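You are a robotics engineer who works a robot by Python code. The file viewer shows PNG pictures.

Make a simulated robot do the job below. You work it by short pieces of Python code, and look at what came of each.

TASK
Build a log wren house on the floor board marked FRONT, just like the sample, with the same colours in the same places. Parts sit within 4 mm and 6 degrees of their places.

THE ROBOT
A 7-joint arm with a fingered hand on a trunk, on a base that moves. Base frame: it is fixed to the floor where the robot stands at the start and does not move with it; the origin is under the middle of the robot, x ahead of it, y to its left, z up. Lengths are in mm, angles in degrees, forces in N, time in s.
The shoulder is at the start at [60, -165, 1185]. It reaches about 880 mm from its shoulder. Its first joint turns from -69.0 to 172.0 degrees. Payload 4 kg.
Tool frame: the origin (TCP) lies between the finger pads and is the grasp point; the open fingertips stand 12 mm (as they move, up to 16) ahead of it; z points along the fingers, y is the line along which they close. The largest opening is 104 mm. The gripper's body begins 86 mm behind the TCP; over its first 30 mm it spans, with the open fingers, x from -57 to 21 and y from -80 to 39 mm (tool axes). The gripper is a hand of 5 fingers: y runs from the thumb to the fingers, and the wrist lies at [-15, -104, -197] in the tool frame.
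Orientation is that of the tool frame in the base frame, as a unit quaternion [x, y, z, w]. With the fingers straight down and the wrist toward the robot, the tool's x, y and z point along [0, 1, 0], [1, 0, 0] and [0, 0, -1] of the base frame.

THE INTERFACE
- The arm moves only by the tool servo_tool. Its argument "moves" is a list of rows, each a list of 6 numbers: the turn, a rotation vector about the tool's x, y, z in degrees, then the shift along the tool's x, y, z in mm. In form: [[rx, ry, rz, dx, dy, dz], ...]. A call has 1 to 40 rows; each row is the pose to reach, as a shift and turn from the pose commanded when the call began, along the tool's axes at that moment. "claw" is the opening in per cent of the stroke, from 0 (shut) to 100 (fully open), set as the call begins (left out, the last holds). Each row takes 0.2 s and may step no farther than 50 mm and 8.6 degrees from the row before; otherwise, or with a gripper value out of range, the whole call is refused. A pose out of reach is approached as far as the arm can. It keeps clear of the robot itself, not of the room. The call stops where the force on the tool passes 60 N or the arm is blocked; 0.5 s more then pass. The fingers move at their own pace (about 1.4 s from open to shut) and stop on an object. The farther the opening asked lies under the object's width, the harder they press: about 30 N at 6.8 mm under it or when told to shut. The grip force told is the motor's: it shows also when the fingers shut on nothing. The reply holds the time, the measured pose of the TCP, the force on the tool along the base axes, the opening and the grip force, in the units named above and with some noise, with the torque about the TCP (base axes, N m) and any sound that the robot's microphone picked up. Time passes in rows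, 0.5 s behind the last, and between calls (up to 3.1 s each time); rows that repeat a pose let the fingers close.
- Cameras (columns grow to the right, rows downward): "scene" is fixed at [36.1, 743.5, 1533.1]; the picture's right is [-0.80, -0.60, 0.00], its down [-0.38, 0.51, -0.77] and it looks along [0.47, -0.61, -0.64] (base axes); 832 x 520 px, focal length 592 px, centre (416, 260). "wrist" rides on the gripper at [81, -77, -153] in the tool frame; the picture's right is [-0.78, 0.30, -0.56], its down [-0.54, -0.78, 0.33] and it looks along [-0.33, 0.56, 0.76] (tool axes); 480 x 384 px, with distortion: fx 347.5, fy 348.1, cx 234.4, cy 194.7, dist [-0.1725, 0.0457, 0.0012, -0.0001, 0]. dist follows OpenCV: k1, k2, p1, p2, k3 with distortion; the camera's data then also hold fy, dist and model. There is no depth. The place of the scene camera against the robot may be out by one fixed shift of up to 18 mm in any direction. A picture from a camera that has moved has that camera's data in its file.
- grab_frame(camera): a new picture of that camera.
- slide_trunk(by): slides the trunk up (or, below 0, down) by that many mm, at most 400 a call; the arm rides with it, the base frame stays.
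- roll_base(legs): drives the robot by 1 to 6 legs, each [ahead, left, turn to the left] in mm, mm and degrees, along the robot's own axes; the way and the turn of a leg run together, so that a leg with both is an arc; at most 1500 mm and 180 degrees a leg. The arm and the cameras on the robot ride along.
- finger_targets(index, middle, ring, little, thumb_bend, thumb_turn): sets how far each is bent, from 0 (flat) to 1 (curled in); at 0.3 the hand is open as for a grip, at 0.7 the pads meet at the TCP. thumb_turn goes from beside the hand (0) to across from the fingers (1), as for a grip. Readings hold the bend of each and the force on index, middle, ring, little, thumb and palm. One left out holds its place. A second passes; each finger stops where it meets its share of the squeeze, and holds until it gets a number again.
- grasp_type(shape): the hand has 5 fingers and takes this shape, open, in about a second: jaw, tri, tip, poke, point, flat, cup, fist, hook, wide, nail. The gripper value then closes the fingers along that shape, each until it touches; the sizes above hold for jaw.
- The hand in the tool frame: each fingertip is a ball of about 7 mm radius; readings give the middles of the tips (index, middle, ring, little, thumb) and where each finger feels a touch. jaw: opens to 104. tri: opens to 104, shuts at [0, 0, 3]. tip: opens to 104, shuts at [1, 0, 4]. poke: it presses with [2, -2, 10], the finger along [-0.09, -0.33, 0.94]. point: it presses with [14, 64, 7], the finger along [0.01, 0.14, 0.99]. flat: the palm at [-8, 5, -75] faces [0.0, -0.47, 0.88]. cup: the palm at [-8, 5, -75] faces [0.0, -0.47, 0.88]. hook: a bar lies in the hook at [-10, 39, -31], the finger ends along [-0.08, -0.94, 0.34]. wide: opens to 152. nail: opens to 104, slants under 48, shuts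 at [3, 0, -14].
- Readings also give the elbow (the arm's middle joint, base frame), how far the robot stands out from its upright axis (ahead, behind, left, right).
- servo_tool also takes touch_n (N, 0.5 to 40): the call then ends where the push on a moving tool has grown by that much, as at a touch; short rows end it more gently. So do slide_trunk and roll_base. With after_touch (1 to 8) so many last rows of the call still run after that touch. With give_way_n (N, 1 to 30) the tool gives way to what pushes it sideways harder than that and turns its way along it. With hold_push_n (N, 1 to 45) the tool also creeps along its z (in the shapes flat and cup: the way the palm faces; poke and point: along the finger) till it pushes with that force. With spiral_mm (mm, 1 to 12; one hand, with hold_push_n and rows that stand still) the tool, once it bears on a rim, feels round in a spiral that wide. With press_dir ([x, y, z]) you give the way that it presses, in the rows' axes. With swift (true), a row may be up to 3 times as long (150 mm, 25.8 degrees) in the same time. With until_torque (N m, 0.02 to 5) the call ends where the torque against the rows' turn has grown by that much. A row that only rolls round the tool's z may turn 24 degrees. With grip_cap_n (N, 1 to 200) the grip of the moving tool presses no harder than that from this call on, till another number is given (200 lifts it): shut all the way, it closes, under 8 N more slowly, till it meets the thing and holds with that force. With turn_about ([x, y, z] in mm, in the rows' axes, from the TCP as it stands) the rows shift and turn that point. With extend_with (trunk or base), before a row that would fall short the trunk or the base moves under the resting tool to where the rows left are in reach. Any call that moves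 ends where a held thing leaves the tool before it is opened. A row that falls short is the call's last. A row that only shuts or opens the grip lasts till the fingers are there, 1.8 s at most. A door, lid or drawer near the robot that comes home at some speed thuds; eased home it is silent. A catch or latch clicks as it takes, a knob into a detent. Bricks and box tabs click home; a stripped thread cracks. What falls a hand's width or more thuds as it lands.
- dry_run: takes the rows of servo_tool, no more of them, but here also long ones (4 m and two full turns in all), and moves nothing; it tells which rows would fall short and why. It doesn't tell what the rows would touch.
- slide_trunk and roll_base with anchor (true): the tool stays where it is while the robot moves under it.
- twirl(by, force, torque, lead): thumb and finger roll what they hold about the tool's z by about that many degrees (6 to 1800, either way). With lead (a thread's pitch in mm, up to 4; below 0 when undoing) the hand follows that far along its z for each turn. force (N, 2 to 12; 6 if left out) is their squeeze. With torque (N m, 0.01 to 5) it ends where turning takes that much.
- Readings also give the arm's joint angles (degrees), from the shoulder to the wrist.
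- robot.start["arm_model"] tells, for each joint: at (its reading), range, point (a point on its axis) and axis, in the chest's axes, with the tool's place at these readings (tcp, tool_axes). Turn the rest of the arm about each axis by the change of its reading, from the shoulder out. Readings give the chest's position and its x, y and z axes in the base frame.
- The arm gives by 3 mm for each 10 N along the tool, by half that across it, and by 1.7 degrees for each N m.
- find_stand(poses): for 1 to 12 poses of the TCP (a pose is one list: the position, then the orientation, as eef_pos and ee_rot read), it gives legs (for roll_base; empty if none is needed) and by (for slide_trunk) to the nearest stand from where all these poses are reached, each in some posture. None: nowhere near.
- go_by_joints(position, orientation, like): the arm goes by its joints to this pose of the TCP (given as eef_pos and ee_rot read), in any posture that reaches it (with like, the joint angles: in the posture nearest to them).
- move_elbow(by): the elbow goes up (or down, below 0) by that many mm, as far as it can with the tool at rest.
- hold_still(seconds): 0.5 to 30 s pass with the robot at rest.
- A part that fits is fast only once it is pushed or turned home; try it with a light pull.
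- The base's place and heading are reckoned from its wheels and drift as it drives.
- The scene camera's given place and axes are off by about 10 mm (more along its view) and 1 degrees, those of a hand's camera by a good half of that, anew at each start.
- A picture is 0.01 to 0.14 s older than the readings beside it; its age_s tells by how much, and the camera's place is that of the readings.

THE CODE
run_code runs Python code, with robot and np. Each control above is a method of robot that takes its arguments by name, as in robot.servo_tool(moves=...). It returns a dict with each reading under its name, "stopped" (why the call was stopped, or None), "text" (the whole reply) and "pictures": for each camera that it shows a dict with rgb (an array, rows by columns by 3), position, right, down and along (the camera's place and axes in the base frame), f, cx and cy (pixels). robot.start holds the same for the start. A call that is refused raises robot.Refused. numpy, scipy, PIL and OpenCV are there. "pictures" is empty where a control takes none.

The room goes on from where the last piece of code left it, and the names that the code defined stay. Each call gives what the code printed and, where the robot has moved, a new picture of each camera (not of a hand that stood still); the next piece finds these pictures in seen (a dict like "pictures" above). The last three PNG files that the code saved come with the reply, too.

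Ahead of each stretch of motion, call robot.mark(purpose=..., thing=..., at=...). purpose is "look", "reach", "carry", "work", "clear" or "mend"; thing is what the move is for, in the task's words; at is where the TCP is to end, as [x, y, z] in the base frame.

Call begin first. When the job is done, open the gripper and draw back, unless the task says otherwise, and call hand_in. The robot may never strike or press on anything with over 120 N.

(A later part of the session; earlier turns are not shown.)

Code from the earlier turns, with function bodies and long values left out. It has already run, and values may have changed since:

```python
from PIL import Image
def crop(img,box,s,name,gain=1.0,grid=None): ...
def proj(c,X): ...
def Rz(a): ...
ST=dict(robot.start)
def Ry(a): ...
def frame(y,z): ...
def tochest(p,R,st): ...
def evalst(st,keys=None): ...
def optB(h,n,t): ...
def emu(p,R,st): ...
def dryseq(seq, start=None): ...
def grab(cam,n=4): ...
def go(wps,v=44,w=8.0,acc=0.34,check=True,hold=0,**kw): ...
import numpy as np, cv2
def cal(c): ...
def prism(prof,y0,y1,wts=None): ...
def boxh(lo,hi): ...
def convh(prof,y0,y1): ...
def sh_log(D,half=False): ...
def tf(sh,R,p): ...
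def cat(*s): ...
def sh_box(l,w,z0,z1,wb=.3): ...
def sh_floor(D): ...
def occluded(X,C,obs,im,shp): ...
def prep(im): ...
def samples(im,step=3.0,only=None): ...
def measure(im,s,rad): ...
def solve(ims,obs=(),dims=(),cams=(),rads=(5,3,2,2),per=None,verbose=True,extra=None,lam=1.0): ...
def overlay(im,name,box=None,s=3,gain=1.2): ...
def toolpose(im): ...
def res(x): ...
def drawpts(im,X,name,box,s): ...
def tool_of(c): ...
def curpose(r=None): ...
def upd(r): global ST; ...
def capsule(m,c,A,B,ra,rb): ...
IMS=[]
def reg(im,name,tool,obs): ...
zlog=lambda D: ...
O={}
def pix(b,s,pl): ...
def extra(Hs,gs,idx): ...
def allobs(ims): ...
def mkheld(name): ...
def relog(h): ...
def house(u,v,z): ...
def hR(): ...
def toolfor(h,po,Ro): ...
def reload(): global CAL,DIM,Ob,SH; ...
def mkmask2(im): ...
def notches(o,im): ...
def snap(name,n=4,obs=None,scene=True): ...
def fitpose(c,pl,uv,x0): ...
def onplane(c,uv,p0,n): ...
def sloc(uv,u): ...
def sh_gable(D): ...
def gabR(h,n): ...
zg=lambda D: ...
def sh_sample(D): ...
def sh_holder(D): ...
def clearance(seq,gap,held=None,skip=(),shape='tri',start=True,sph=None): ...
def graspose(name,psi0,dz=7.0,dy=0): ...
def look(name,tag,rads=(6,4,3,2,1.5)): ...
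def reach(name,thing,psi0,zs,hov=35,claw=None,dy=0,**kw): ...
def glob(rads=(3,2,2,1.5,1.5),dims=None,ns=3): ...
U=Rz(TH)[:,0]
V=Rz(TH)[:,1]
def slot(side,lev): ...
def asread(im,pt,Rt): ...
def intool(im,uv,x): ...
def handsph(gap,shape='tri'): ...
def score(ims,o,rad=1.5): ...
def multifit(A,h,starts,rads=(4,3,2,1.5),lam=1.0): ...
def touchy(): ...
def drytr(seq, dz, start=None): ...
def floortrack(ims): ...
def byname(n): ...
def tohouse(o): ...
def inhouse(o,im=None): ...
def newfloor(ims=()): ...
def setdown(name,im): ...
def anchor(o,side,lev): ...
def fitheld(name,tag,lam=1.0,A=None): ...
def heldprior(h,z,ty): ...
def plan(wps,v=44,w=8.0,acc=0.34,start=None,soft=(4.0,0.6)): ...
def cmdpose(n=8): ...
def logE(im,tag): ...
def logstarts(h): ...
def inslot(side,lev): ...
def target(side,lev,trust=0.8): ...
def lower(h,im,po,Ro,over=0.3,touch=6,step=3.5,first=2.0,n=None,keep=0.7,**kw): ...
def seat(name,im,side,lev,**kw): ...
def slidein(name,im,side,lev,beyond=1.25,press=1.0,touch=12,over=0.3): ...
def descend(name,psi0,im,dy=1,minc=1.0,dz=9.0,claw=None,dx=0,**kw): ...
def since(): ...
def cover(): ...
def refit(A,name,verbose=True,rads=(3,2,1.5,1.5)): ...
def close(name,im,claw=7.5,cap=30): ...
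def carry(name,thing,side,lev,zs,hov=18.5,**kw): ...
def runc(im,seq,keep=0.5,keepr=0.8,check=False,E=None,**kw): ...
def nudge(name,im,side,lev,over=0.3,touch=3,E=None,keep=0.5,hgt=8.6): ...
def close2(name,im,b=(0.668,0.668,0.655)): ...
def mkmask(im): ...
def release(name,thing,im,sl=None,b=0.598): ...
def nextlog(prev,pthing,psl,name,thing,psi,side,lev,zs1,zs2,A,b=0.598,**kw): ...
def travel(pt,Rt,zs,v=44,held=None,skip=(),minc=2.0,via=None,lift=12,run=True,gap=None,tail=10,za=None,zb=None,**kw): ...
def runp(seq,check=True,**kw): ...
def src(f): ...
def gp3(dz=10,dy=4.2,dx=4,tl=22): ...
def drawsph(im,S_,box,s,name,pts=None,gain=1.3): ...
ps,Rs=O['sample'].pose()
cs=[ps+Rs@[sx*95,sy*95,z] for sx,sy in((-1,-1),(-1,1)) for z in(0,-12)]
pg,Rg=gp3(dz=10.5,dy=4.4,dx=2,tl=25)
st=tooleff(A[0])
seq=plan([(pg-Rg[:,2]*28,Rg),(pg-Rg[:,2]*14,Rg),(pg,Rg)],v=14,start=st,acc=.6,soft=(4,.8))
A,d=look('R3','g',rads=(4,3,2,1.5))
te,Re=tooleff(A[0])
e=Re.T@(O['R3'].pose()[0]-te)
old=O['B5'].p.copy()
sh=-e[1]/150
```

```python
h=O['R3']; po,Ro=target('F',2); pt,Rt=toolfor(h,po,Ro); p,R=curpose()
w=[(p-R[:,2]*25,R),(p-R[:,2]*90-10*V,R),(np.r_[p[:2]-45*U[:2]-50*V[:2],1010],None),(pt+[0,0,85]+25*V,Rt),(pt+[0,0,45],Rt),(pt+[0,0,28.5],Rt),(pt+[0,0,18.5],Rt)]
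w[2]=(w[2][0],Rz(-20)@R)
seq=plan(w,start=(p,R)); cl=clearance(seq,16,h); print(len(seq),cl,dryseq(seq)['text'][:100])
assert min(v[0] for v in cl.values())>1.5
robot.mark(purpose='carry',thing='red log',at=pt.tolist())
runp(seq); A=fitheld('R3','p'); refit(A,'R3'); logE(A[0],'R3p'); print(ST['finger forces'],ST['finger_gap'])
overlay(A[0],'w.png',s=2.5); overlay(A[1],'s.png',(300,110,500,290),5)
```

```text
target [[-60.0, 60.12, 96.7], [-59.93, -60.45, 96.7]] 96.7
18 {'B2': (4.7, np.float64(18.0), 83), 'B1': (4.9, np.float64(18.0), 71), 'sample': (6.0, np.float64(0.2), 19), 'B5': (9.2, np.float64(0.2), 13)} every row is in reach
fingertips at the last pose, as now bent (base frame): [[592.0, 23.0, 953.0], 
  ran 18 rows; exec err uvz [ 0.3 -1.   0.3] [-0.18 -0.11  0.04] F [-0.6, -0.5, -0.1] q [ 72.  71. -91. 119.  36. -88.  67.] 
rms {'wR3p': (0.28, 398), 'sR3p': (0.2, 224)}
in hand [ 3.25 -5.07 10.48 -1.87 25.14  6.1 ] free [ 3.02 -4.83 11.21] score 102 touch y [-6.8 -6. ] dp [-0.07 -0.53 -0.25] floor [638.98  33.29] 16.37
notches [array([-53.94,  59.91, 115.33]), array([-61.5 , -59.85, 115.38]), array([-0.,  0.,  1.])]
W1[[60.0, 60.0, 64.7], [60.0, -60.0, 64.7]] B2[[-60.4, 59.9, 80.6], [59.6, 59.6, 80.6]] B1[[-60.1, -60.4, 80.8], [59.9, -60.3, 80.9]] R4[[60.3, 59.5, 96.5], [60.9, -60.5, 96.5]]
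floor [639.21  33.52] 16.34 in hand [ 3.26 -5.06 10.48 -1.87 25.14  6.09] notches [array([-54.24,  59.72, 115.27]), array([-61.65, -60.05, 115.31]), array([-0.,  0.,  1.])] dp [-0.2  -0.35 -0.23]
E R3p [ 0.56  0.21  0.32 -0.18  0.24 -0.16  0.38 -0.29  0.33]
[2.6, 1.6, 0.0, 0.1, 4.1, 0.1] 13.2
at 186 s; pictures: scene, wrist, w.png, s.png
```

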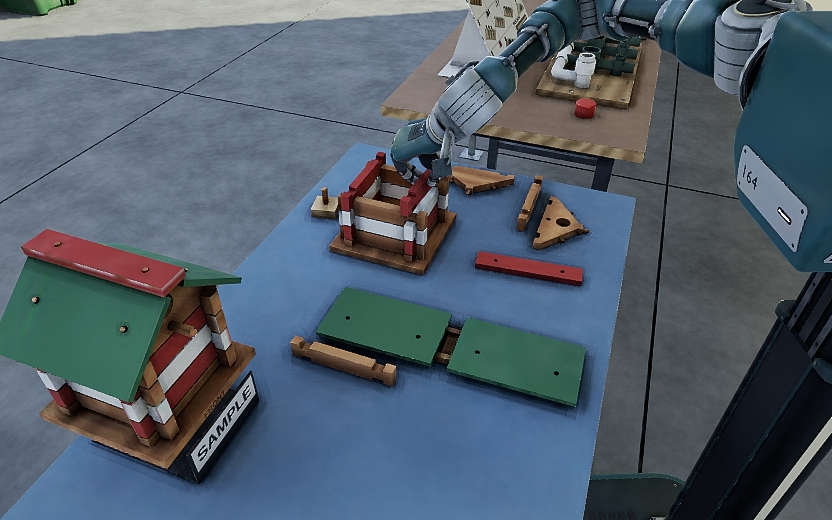

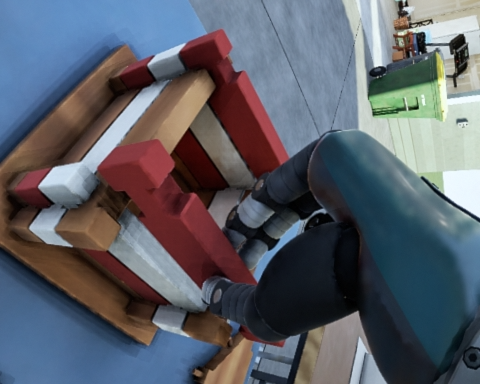

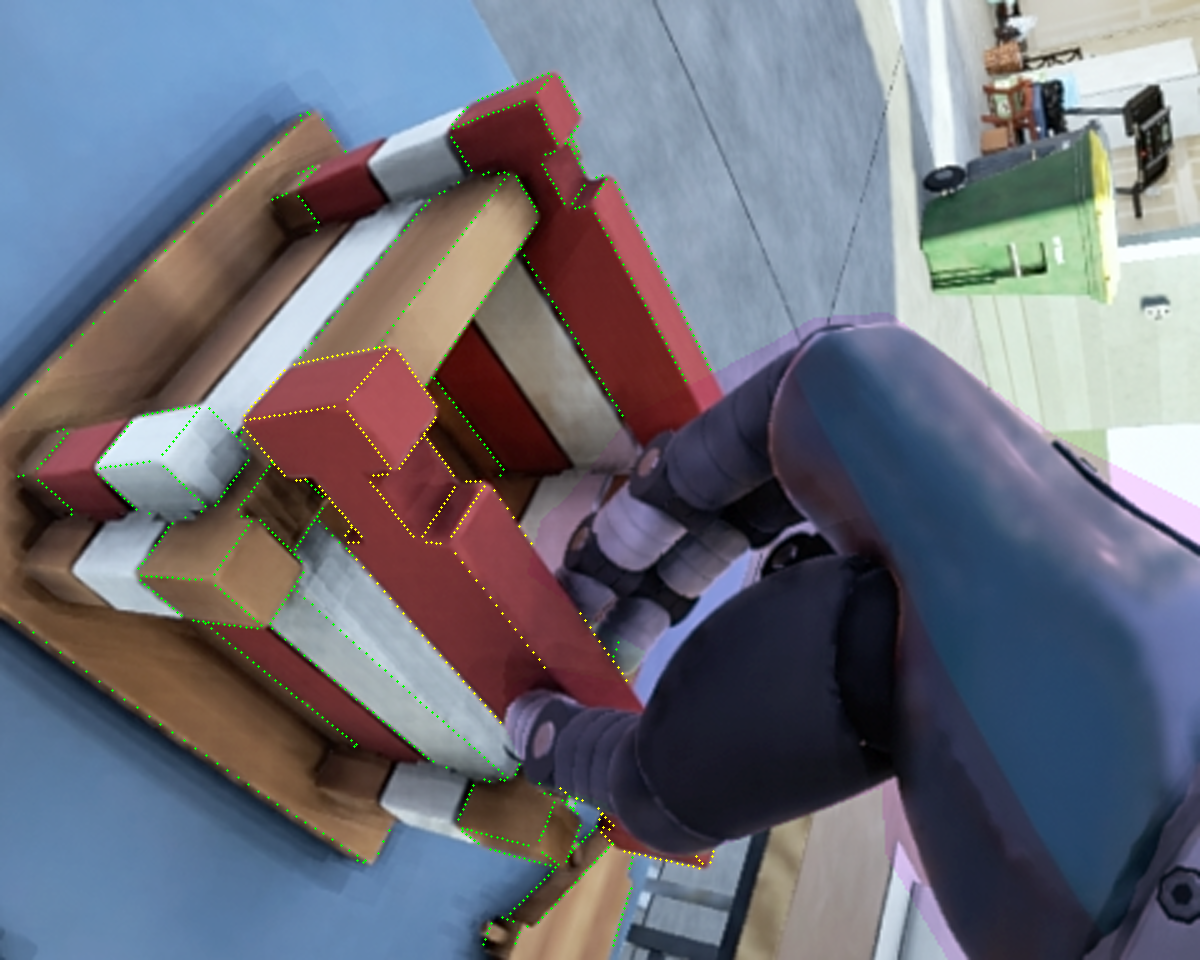

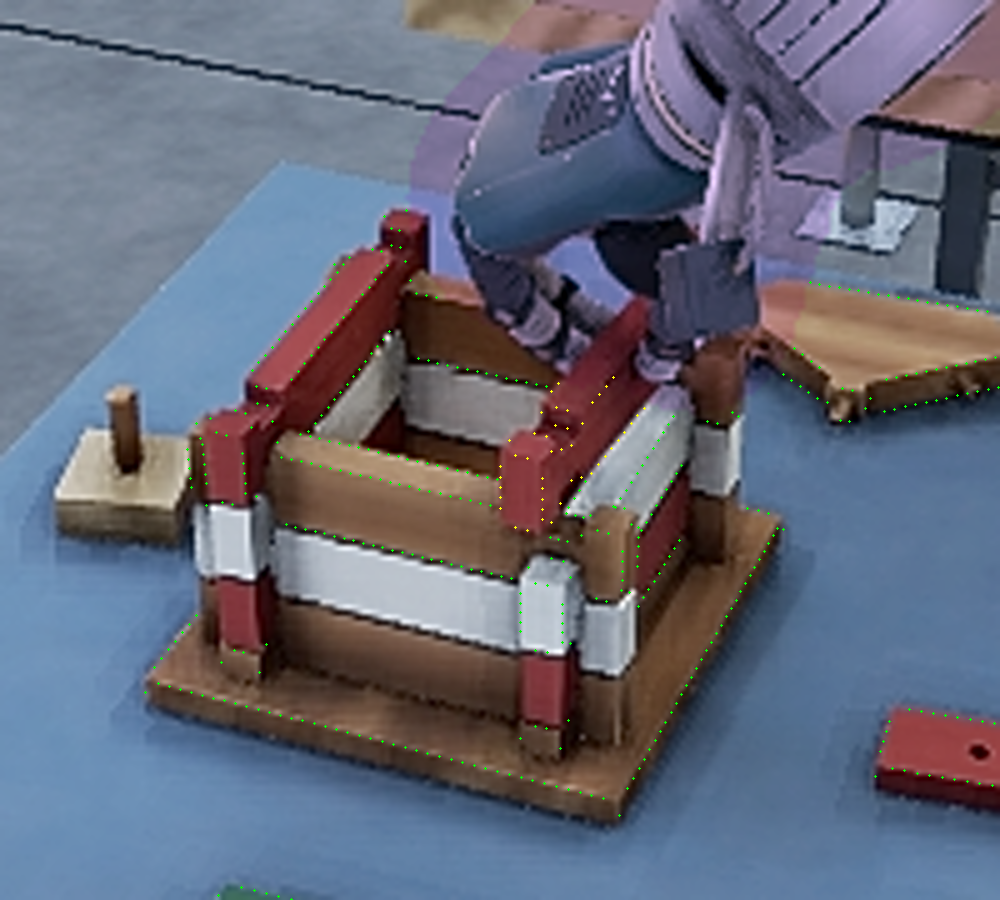

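```python
def align(name,im,side,lev,hgt=16.0,keep=0.5):
    h=O[name]; po,Ro=target(side,lev); pt,Rt=toolfor(h,po,Ro); te,Re=tooleff(im)
    seq=plan([(pt+[0,0,hgt+.6],Rt),(pt+[0,0,hgt],Rt)],start=(te,Re),v=6,w=2.5,acc=1,soft=None)
    runc(im,seq,keep=keep); A=fitheld(name,'p'); refit(A,name); logE(A[0],name+'q'); return A
A=align('R3',A[0],'F',2)
```

```text
target [[-60.36, 59.94, 96.7], [-60.05, -60.33, 96.7]] 96.7
  ran 3 F [-0.1, 0.4, -0.7] M [0.01, -0.03, 0.02] 
rms {'wR3p': (0.26, 409), 'sR3p': (0.21, 220)}
in hand [ 3.27 -5.01 10.57 -1.78 25.08  6.12] free [ 3.05 -4.62 11.44] score 106 touch y [-6.8 -6.  -5.9] dp [ 0.37  0.17 -0.3 ] floor [639.05  33.6 ] 16.27
notches [array([-60.71,  59.47, 112.15]), array([-60.81, -60.53, 112.24]), array([0., 0., 1.])]
W1[[60.0, 60.0, 64.7], [60.0, -60.0, 64.7]] B2[[-60.4, 60.0, 80.7], [59.6, 59.6, 80.5]] B1[[-59.9, -60.3, 80.9], [60.1, -60.3, 80.9]] R4[[60.3, 59.5, 96.5], [60.9, -60.5, 96.6]]
floor [639.13  33.56] 16.3 in hand [ 3.29 -5.   10.54 -1.78 25.08  6.12] notches [array([-60.66,  59.47, 112.16]), array([-60.78, -60.53, 112.24]), array([0., 0., 1.])] dp [ 0.47  0.22 -0.18]
E R3q [ 0.03 -0.17 -0.6  -0.13  0.24 -0.21 -0.04  0.15 -1.26]
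at 187 s; pictures: scene, wrist
```

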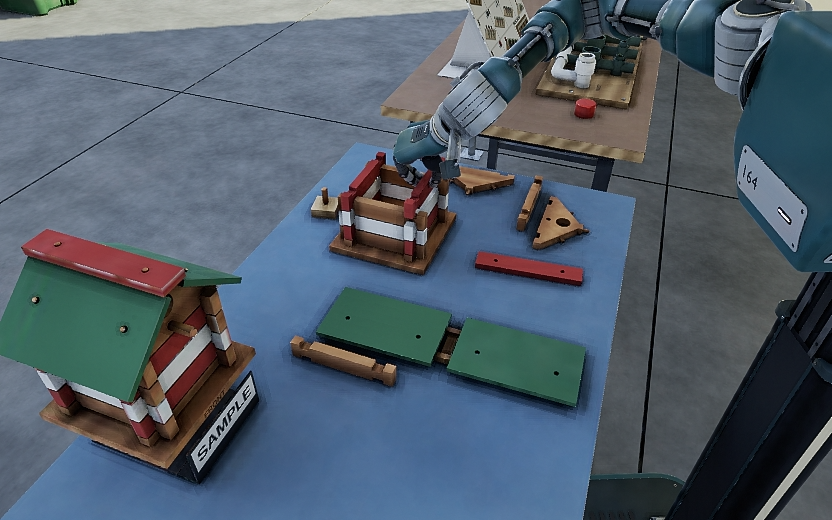

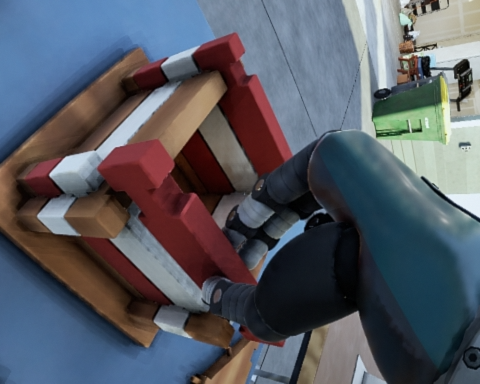

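```python
A,e=seat('R3',A[0],'F',2,touch=2.5,keep=0.4,first=0.3,step=3); print(e,ST['finger forces'])
overlay(A[0],'w.png',s=2.5)
```

```text
target [[-60.34, 59.97, 96.7], [-59.96, -60.29, 96.7]] 96.7
  ran 8 F [0.3, 0.4, 0.8] M [-0.04, -0.01, -0.01] 
rms {'wR3d': (0.28, 387), 'sR3d': (0.2, 220)}
in hand [ 3.09 -5.17 10.85 -0.08 24.95  5.63] free [ 3.11 -5.22 10.84] score 83 touch y [-6.8 -6.  -5.9 -5.9] dp [ 0.4   0.58 -0.58] floor [639.35  33.48] 16.37
notches [array([-60.57,  60.19,  96.21]), array([-60.41, -59.81,  96.64]), array([0.03, 0.  , 1.  ])]
E R3d [ 0.41  0.5  -0.33 -0.13  0.3  -0.31  1.02  0.95 -1.21]
above seat -0.5 -0.1
-0.09886690609185678 [2.8, 1.6, 0.0, 0.0, 4.4, 0.0]
at 189 s; pictures: scene, wrist, w.png
```

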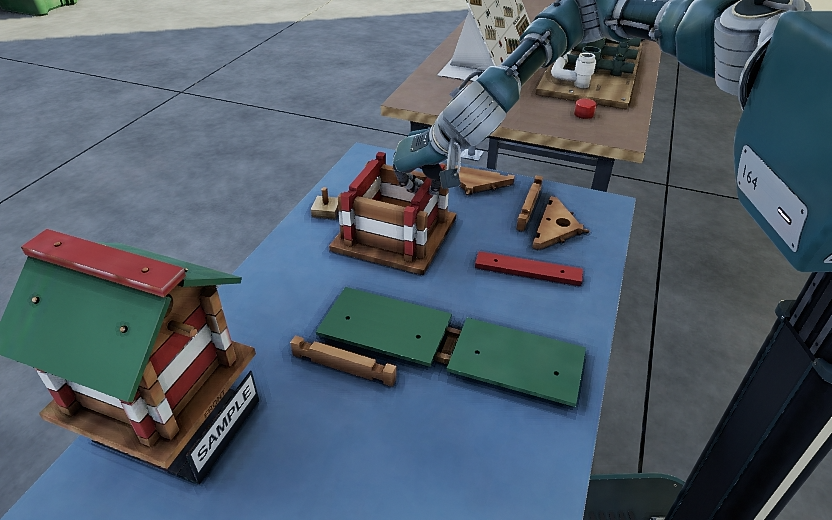

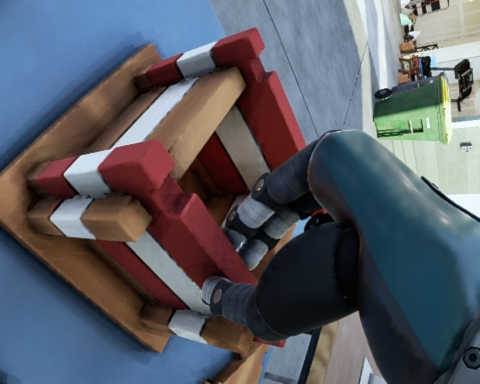

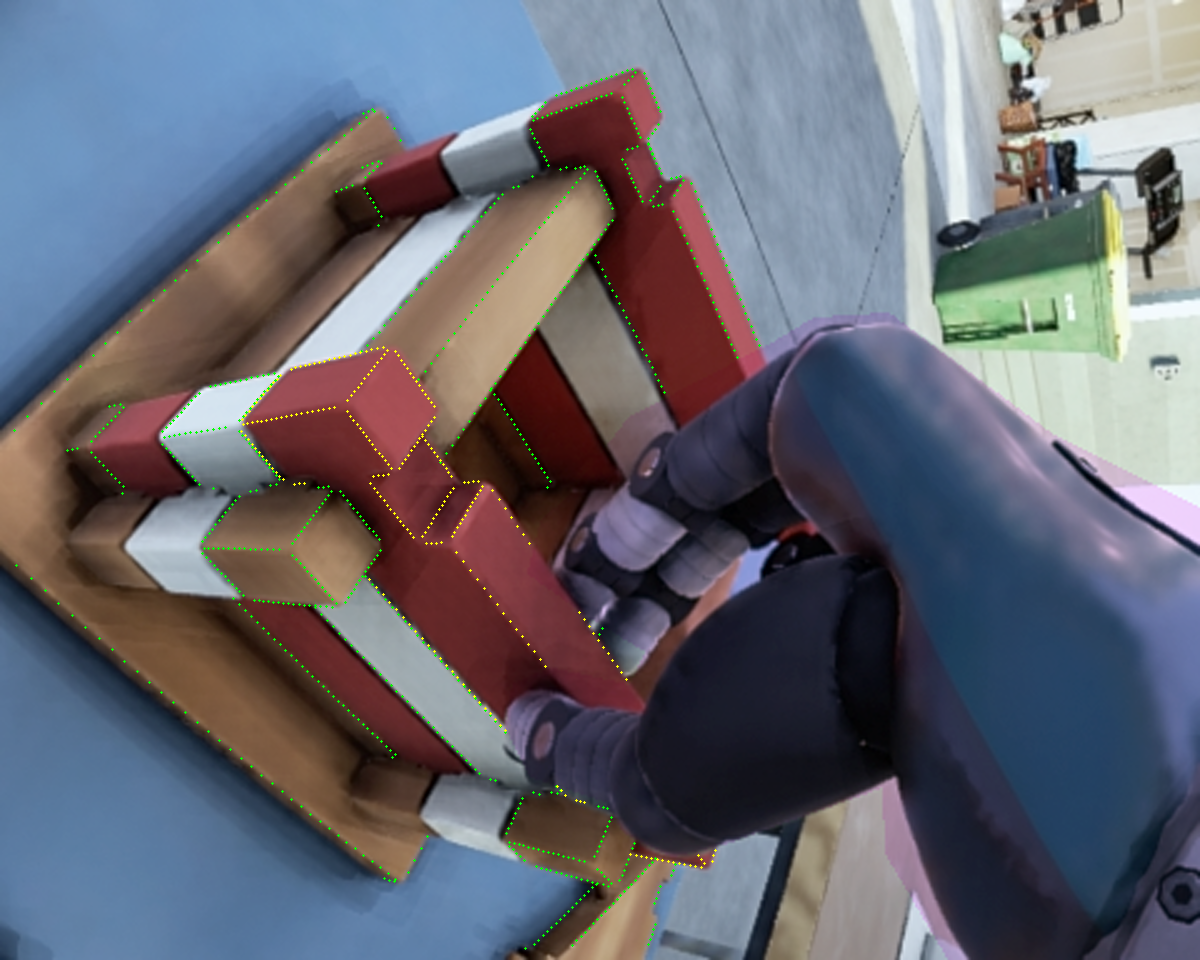

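```python
A=release('R3','red log',A[0],('F',2),b=0.588); cover()
pg,Rg=graspose('B5',107,dz=9,dy=0.5); p,R=curpose()
w=[(p+[0,0,10]-2.5*R[:,1],R),(p+[0,0,45]-4*R[:,1],R),(np.r_[p[:2]+130*V[:2],1000],None),(pg+[0,0,120],Rg),(pg+[0,0,50],Rg),(pg+[0,0,35],Rg)]
w[2]=(w[2][0],Rz(35)@R@Ry(10))
seq=plan(w,start=(p,R)); cl=clearance(seq,ST['finger_gap']); print(len(seq),cl,dryseq(seq)['text'][:60])
assert min(v[0] for v in cl.values())>1.5
robot.mark(purpose='reach',thing='brown log',at=pg.tolist()); runp(seq)
A,d=look('B5','a')
overlay(A[0],'w.png',s=2.5)
```

```text
rms {'wR3r': (0.26, 372), 'sR3r': (0.2, 222)}
R3 seated [array([-60. ,  59.9,  96.4]), array([-60. , -60.1,  96.9]), array([0., 0., 1.])] F [-0.4, -0.2, 0.5] 32.5 [[5.3, 22.9, 3.4], [-11.4, 22.8, 3.0], [-24.8, -6.4, -54.8], [-36.2, -8.7, -62.1], [0.3, -23.8, 2.6]]
17 {'R3': (3.9, np.float64(0.2), 10), 'W2': (21.6, np.float64(0.2), 0), 'B5': (22.7, np.float64(17.0), 5), 'B2': (29.6, np.float64(0.2), 2)} every row is in reach
fingertips at the last pose, as now be
  ran 17 rows; exec err uvz [-1.3  1.4  0.1] [-0.15 -0.37  0.17] F [-0.1, 0.7, 0.0] q [ 68.  35. -87.  78.  95. -44. -35.] 
rms {'wB5a': (0.16, 75), 'sB5a': (0.21, 14)}
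B5 moved [-1.1 -0.4  0. ] -0.1 sd [0.14 0.14 0.  ]
at 193 s; pictures: scene, wrist, w.png
```

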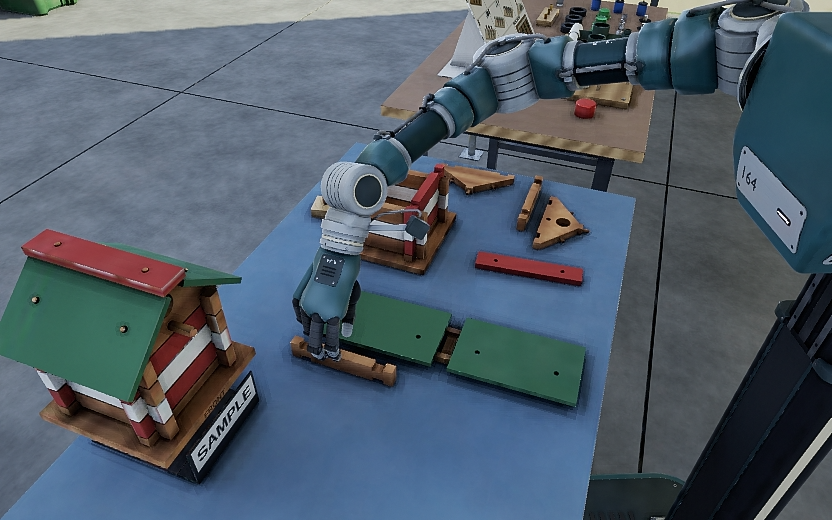

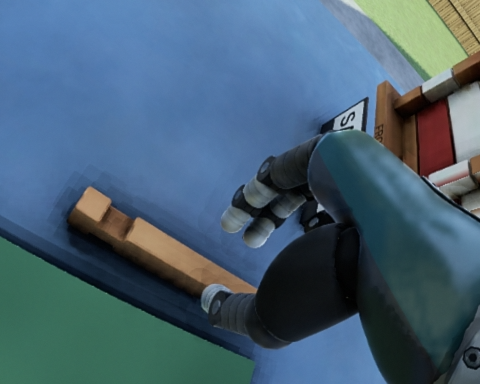

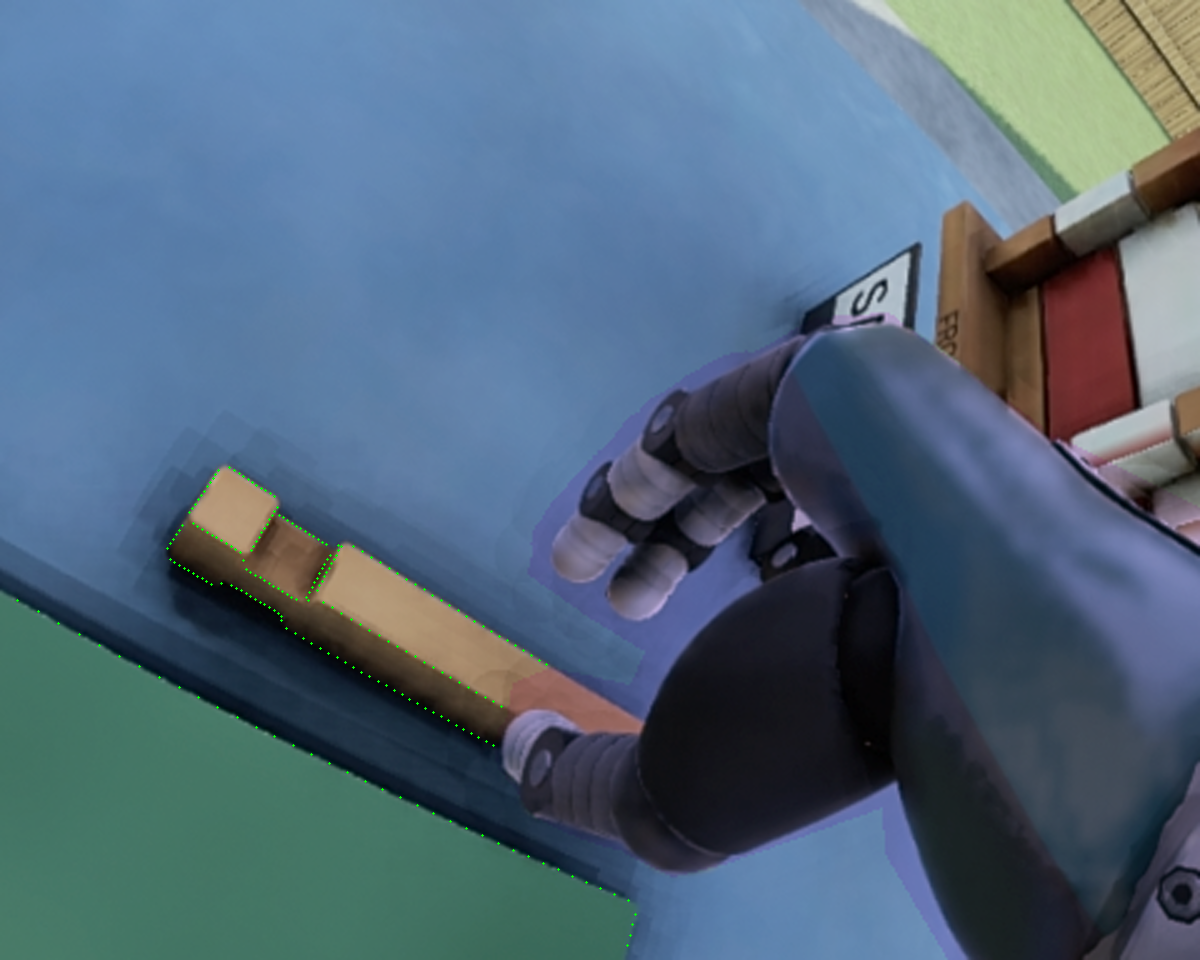

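```python
A=descend('B5',107,A[0],dy=0.5,dx=1.5)
h=close2('B5',A[0])
A=carry('B5','brown log','L',3,1015,hov=17.5,za=960)
overlay(A[0],'w.png',s=2.5)
```

```text
clear {'G1': 4.5, 'B5': 8.2, 'table': 12.8, 'sample': 45.9}
E wB5a [ 0.94  2.03 -0.55 -0.25 -0.1  -0.03  0.38  1.78 -0.4 ]
  ran 4 F [-0.6, 0.4, 0.1] M [-0.02, 0.0, -0.01] 
[0.1, 0.0, 0.2, 0.0, 0.0, 0.0] 32.1
rms {'wB5g': (0.19, 69), 'sB5g': (0.23, 11)}
B5 moved [-0. -0.  0.] -0.0 sd [0.12 0.17 0.  ]
in tool [-1.8 -0.   8.7]
grip 13.2 [0.67, 0.67, 0.95, 0.96, 0.64, 1.0] [2.4, 2.1, 0.0, 0.0, 4.3, 0.0] [[5.8, 11.8, 4.4], [-11.9, 10.8, 2.9], [-24.8, -6.4, -54.8], [-36.2, -8.7, -62.1], [1.6, -16.3, 3.2]] [[6.2, 6.7, 4.0], [-12.3, 6.4, 3.2], None, None, [-0.3, -10.4, 3.1]] F [0.7, -0.6, -0.3] fingers
in hand [-2.01 -1.22  8.49 -1.46 -0.61  3.23] score 106 z before 8.7
target [[-59.96, 59.97, 112.7], [60.25, 59.6, 112.7]] 112.7
clear {'R4': (4.0, 13.0, 62), 'R3': (4.1, 13.0, 83), 'G1': (12.7, 0.2, 11), 'table': (16.9, 0.2, 5)}
  ran 13 rows; exec err uvz [ 0.2 -1.  -0.3] [-0.3  -0.08  0.02] F [0.3, 0.0, -1.2] q [ 70.  67. -77.  81. 116. -66. -66.] 
rms {'wB5p': (0.25, 320), 'sB5p': (0.2, 222)}
in hand [-2.19  0.58  8.86  2.85 -1.12 -2.46] free [-2.25  0.64  8.92] score 106 touch y [-1.9  0.8] dp [-0.22 -0.4   0.01] floor [639.49  33.63] 16.42
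notches [array([-59.78,  54.91, 129.15]), array([ 59.66,  66.46, 129.81]), array([-0.01,  0.08,  1.  ])]
B2[[-60.2, 59.8, 80.5], [59.8, 59.6, 80.7]] B1[[-59.8, -60.0, 81.1], [60.1, -59.9, 80.6]] R4[[60.2, 59.6, 96.6], [60.3, -60.4, 97.1]] R3[[-59.9, 60.0, 96.5], [-59.8, -60.0, 96.9]]
floor [639.4   33.56] 16.35 in hand [-2.13  0.54  8.84  2.85 -1.01 -2.48] notches [array([-59.73,  54.8 , 129.19]), array([ 59.7 ,  66.51, 129.55]), array([-0.01,  0.08,  1.  ])] dp [-0.17 -0.23  0.11]
E B5p [ 0.33 -0.56 -0.94 -0.32  0.21 -0.21  0.64 -0.82 -0.84]
[2.6, 2.2, 0.0, 0.0, 4.9, 0.0] 12.5
at 199 s; pictures: scene, wrist, w.png
```

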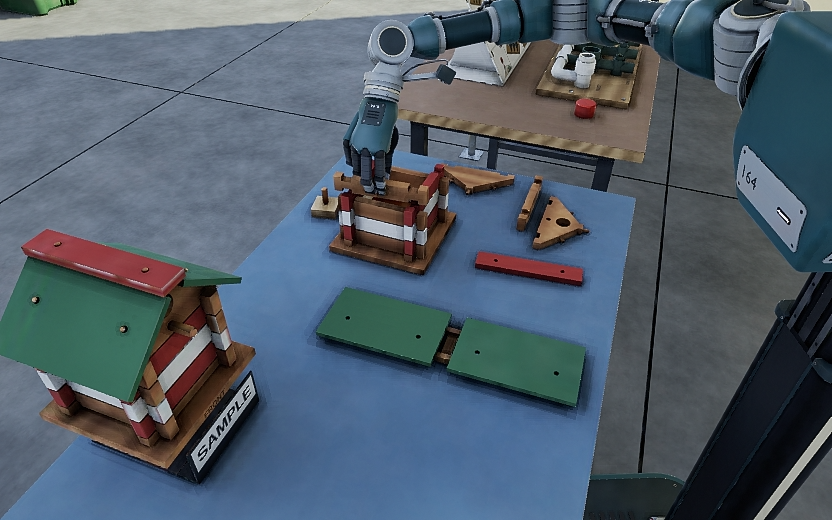

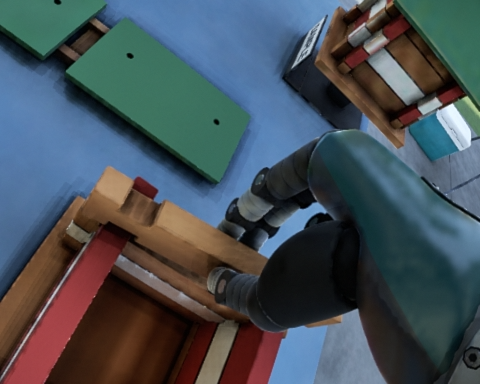

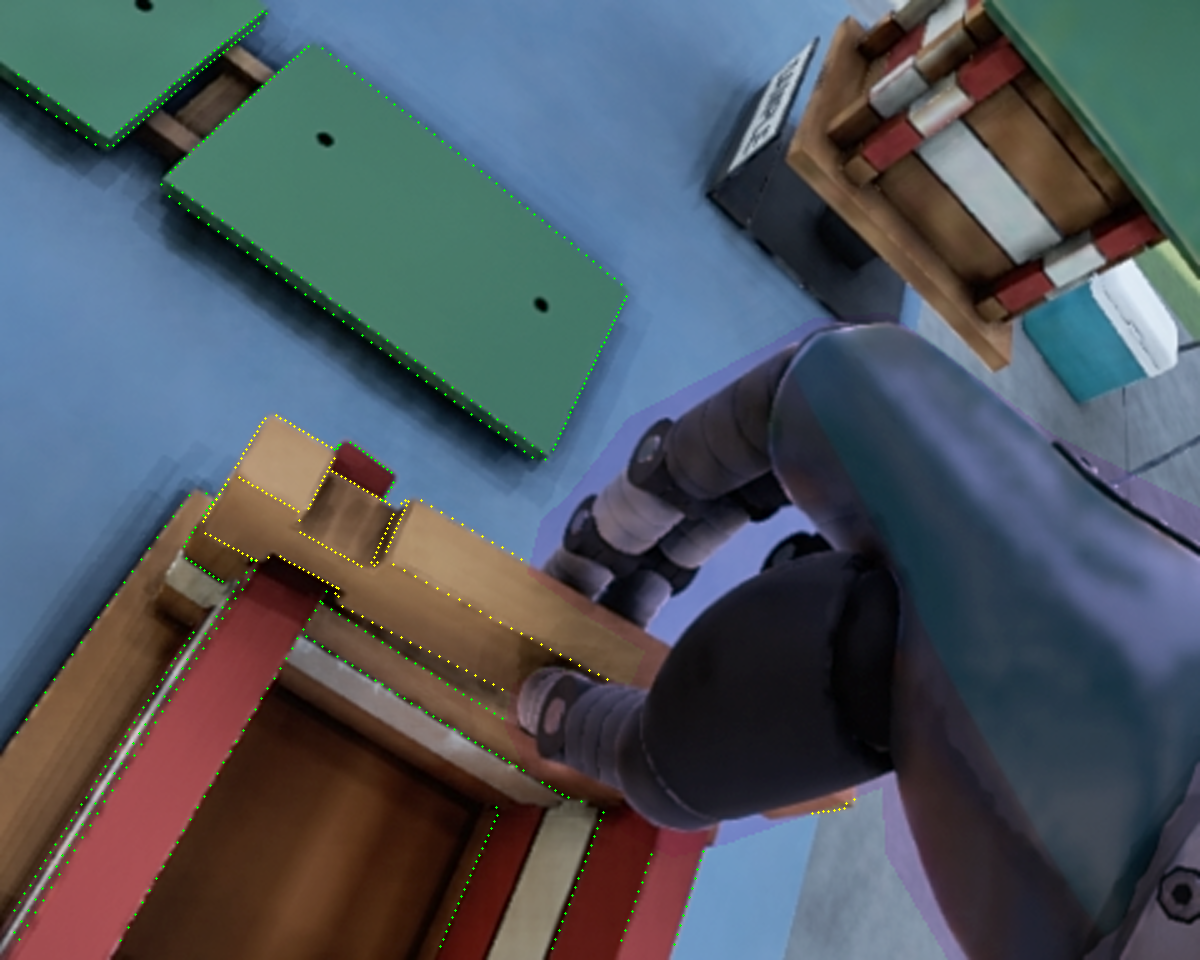

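```python
A=align('B5',A[0],'L',3,hgt=16.2)
a,b,n=notches(O['B5'],A[0]); po,Ro=target('L',3)
err=max(abs(a[1]-59.9),abs(b[1]-59.7)); print(err)
if err<2:
    A,e=seat('B5',A[0],'L',3,touch=2.5,keep=0.4,first=0.3,step=3); print(e,ST['finger forces'])
overlay(A[0],'w.png',s=2.5)
```

```text
target [[-59.92, 60.01, 112.7], [60.19, 59.68, 112.7]] 112.7
  ran 4 F [-1.0, 0.7, 0.2] M [0.0, -0.01, -0.04] 
rms {'wB5p': (0.25, 312), 'sB5p': (0.2, 223)}
in hand [-2.18  0.63  9.08  2.58 -0.98 -2.44] free [-2.21  0.69  9.29] score 103 touch y [-1.9  0.8  0.3] dp [ 0.    0.45 -0.22] floor [639.16  33.46] 16.23
notches [array([-59.74,  60.41, 128.88]), array([ 60.26,  60.43, 128.48]), array([ 0.  , -0.01,  1.  ])]
B2[[-60.2, 59.7, 80.5], [59.8, 59.5, 80.6]] B1[[-59.8, -60.0, 81.0], [60.2, -59.9, 80.5]] R4[[60.4, 59.5, 96.5], [60.4, -60.5, 97.0]] R3[[-59.9, 60.0, 96.6], [-59.7, -60.0, 96.8]]
floor [639.29  33.52] 16.31 in hand [-2.18  0.65  9.12  2.61 -0.99 -2.43] notches [array([-59.66,  60.41, 128.93]), array([ 60.34,  60.29, 128.53]), array([ 0.  , -0.01,  1.  ])] dp [ 0.21  0.57 -0.28]
E B5q [ 0.48  0.33 -0.67 -0.12  0.39 -0.02  0.13  0.88 -0.77]
target [[-59.91, 60.03, 112.7], [60.3, 59.66, 112.7]] 112.7
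0.5933344098907085
target [[-59.91, 60.03, 112.7], [60.3, 59.66, 112.7]] 112.7
  ran 8 F [0.3, -0.9, 0.0] M [-0.02, 0.0, -0.03] 
rms {'wB5d': (0.22, 341), 'sB5d': (0.2, 219)}
in hand [-2.15  0.68  8.73  2.31 -0.89 -2.69] free [-2.17  0.72  8.95] score 102 touch y [-1.9  0.8  0.3  0.4] dp [ 0.   -0.91 -0.67] floor [639.53  33.48] 16.25
notches [array([-59.4 ,  60.07, 112.6 ]), array([ 60.6 ,  59.76, 112.81]), array([-0., -0.,  1.])]
E B5d [ 1.15  0.21 -0.6  -0.09  0.13 -0.29  1.87 -0.4  -1.56]
above seat -0.1 0.1
0.10053343229157008 [2.6, 2.1, 0.1, 0.0, 5.0, 0.0]
at 202 s; pictures: scene, wrist, w.png
```

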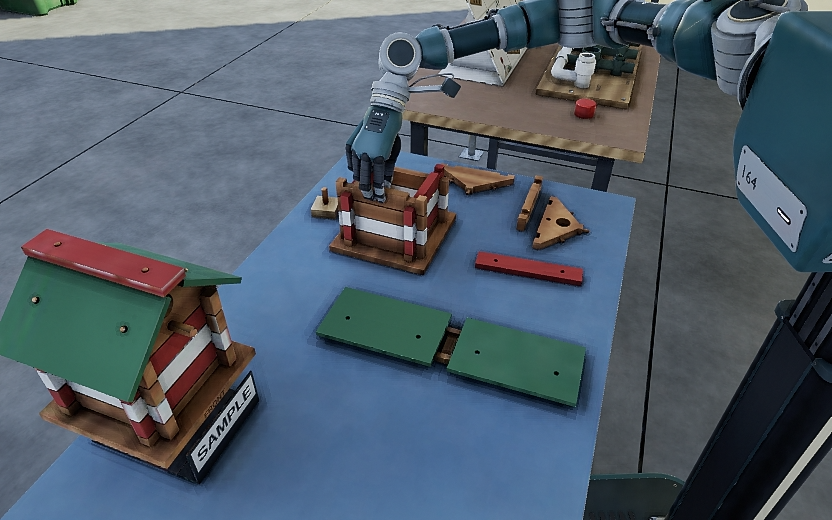

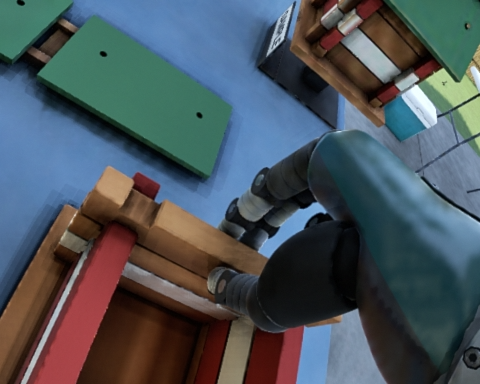

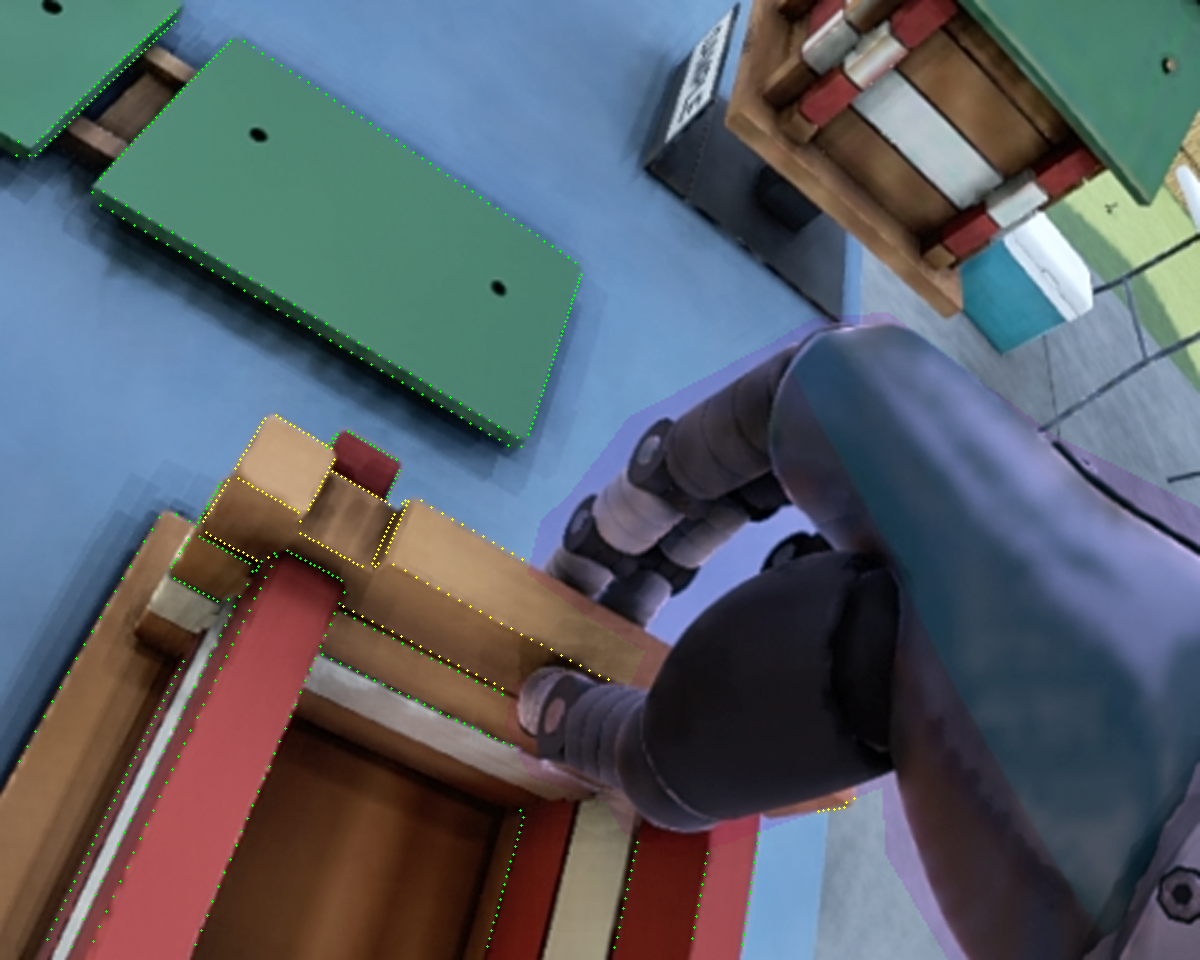

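```python
A=release('B5','brown log',A[0],('L',3)); cover()
A,d=reach('B4','brown log',17,1010,dy=0.5,zb=960)
overlay(A[0],'w.png',s=2.5)
```

```text
rms {'wB5r': (0.23, 310), 'sB5r': (0.2, 213)}
B5 seated [array([-59.6,  59.9, 112.7]), array([ 60.4,  59.8, 112.3]), array([0., 0., 1.])] F [-0.5, -0.8, 0.1] 29.5 [[6.5, 20.9, 4.9], [-10.9, 21.9, 4.8], [-24.8, -6.4, -54.8], [-36.2, -8.7, -62.1], [-2.0, -22.0, 2.6]]
clear {'B5': (5.1, 0.5, 5), 'B4': (20.2, 17.0, 0), 'B2': (21.1, 0.2, 5), 'GF': (30.3, 17.0, 10)}
  ran 17 rows; exec err uvz [ 0.  -2.7 -1.5] [ 0.29  0.05 -0.16] F [0.4, -0.2, -0.7] q [  90.  128. -130.  126.   29.  -29.   54.] 
rms {'wB4a': (0.27, 68), 'sB4a': (0.21, 7)}
B4 moved [-0.3  0.2  0. ] -0.3 sd [0.14 0.16 0.  ]
at 208 s; pictures: scene, wrist, w.png
```

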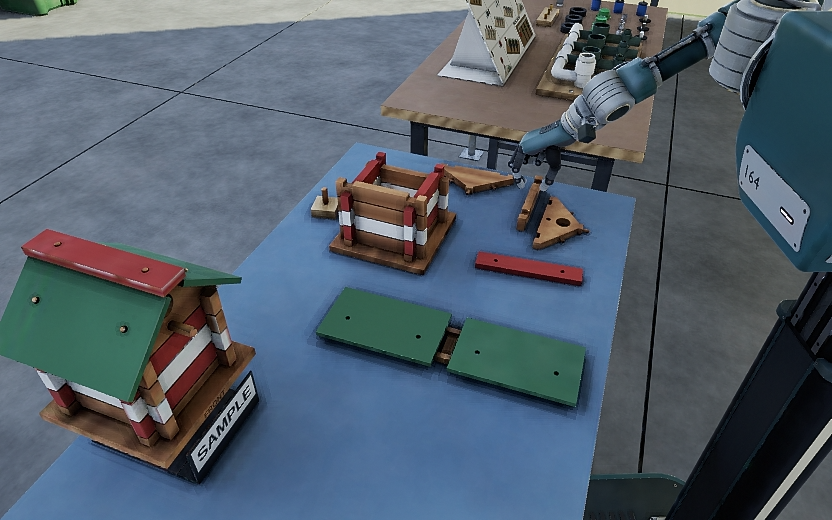

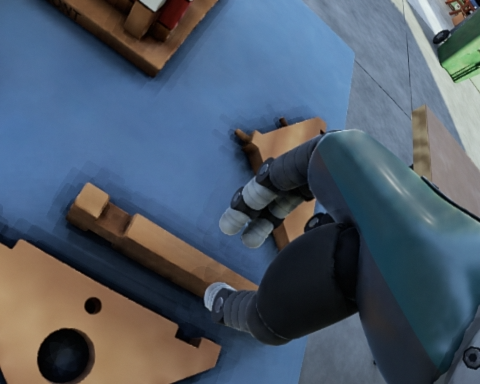

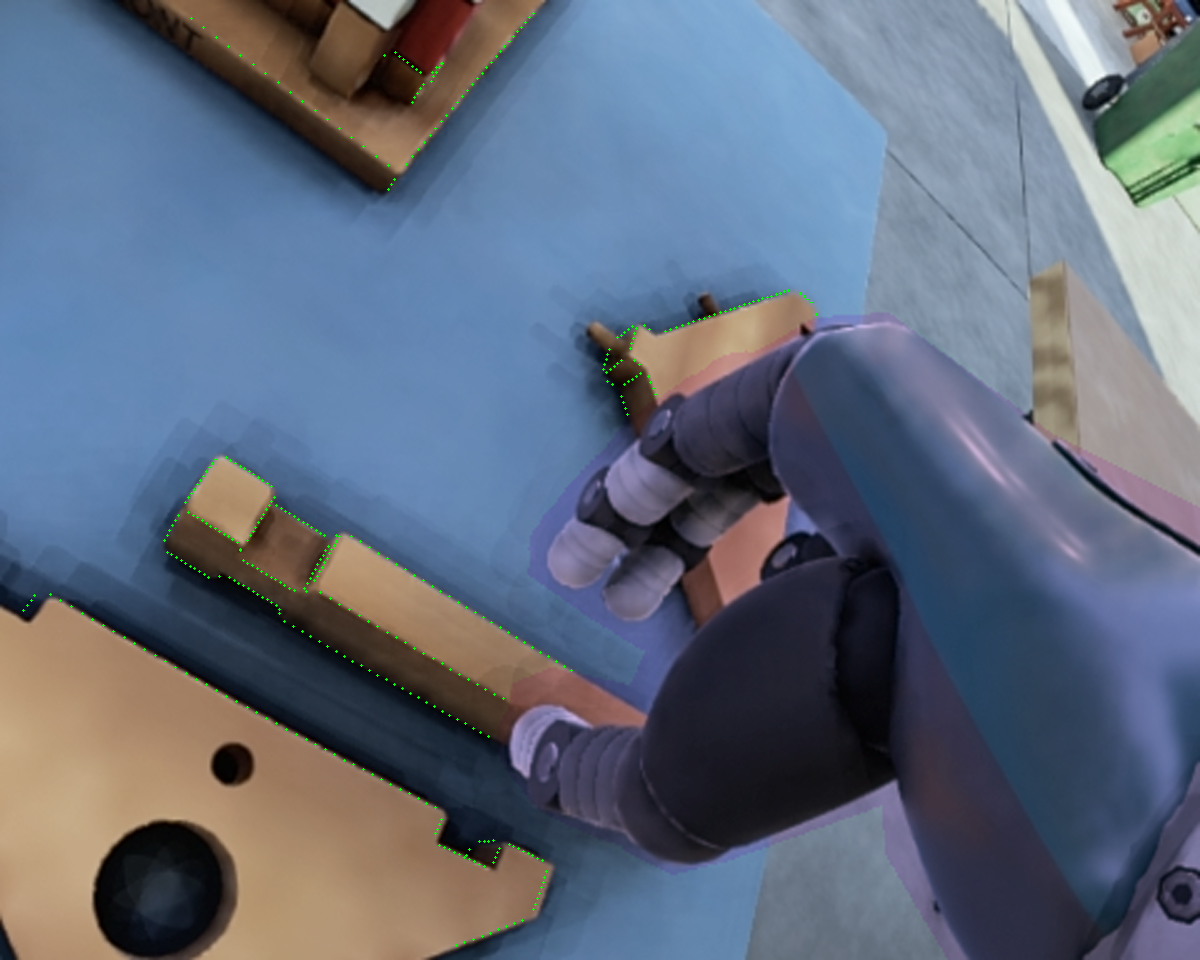

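```python
AB4a=A
A=descend('B4',17,A[0],dy=0.3,dx=1.5); AB4g=A
h=close2('B4',A[0])
A=carry('B4','brown log','R',3,1012,hov=18,za=965)
overlay(A[0],'w.png',s=2.5)
```

```text
clear {'GF': 6.3, 'B4': 6.9, 'table': 12.8, 'GB': 45.1}
E wB4a [ 0.88 -1.41 -1.02  0.37  0.01 -0.18  0.17 -1.7  -1.12]
  ran 4 F [-0.7, -0.4, -0.4] M [0.0, 0.01, -0.01] 
[0.0, 0.1, 0.0, 0.0, 0.1, 0.0] 29.1
rms {'wB4g': (0.26, 60), 'sB4g': (0.16, 6)}
B4 moved [0.2 0.2 0. ] 0.2 sd [0.13 0.15 0.  ]
in tool [-1.8 -0.6  7.8]
grip 13.2 [0.66, 0.67, 0.95, 0.96, 0.64, 1.0] [2.8, 1.9, 0.0, 0.1, 4.8, 0.0] [[5.6, 12.5, 4.0], [-11.6, 12.1, 3.0], [-24.8, -6.4, -54.8], [-36.2, -8.7, -62.1], [0.1, -14.0, 2.6]] [[6.0, 6.6, 4.3], [-10.8, 6.0, 2.5], None, None, [-0.5, -9.7, 3.3]] F [0.1, -0.3, 0.8] fingers
in hand [-1.76 -1.37  8.25 -0.41  0.18  1.55] score 101 z before 7.8
target [[-59.77, -59.97, 112.7], [60.37, -60.34, 112.7]] 112.7
clear {'R4': (4.1, 18.0, 62), 'R3': (4.3, 18.0, 83), 'GF': (13.0, 0.2, 10), 'table': (15.7, 0.2, 0)}
  ran 18 rows; exec err uvz [-1.   1.3  0. ] [-0.16  0.02 -0.29] F [0.6, 0.1, 0.4] q [ 64.  77. -73.  74. 123. -71. -80.] 
rms {'wB4p': (0.24, 424), 'sB4p': (0.2, 227)}
in hand [-1.84 -1.32  8.77  0.23 -1.34  2.59] free [-1.93 -1.13  9.26] score 136 touch y [-1.7 -1. ] dp [ 0.01  0.59 -0.16] floor [639.44  33.26] 16.23
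notches [array([-60.07, -58.1 , 128.44]), array([ 59.85, -61.26, 131.6 ]), array([-0.03,  0.02,  1.  ])]
B1[[-59.6, -60.3, 80.6], [60.4, -60.2, 80.4]] R4[[60.2, 59.7, 96.8], [60.5, -60.3, 96.6]] R3[[-59.6, 60.0, 96.3], [-59.9, -60.0, 96.5]] B5[[-59.4, 59.8, 112.7], [60.6, 59.5, 112.4]]
floor [639.31  33.46] 16.27 in hand [-1.86 -1.34  8.66  0.2  -1.4   2.6 ] notches [array([-60.04, -58.16, 128.34]), array([ 59.87, -61.41, 131.61]), array([-0.03,  0.02,  1.  ])] dp [-0.05  0.55  0.02]
E B4p [ 1.    0.08 -1.27 -0.28  0.24 -0.43  0.68  0.83 -0.91]
[2.9, 1.7, 0.0, 0.1, 4.6, 0.0] 12.9
at 215 s; pictures: scene, wrist, w.png
```

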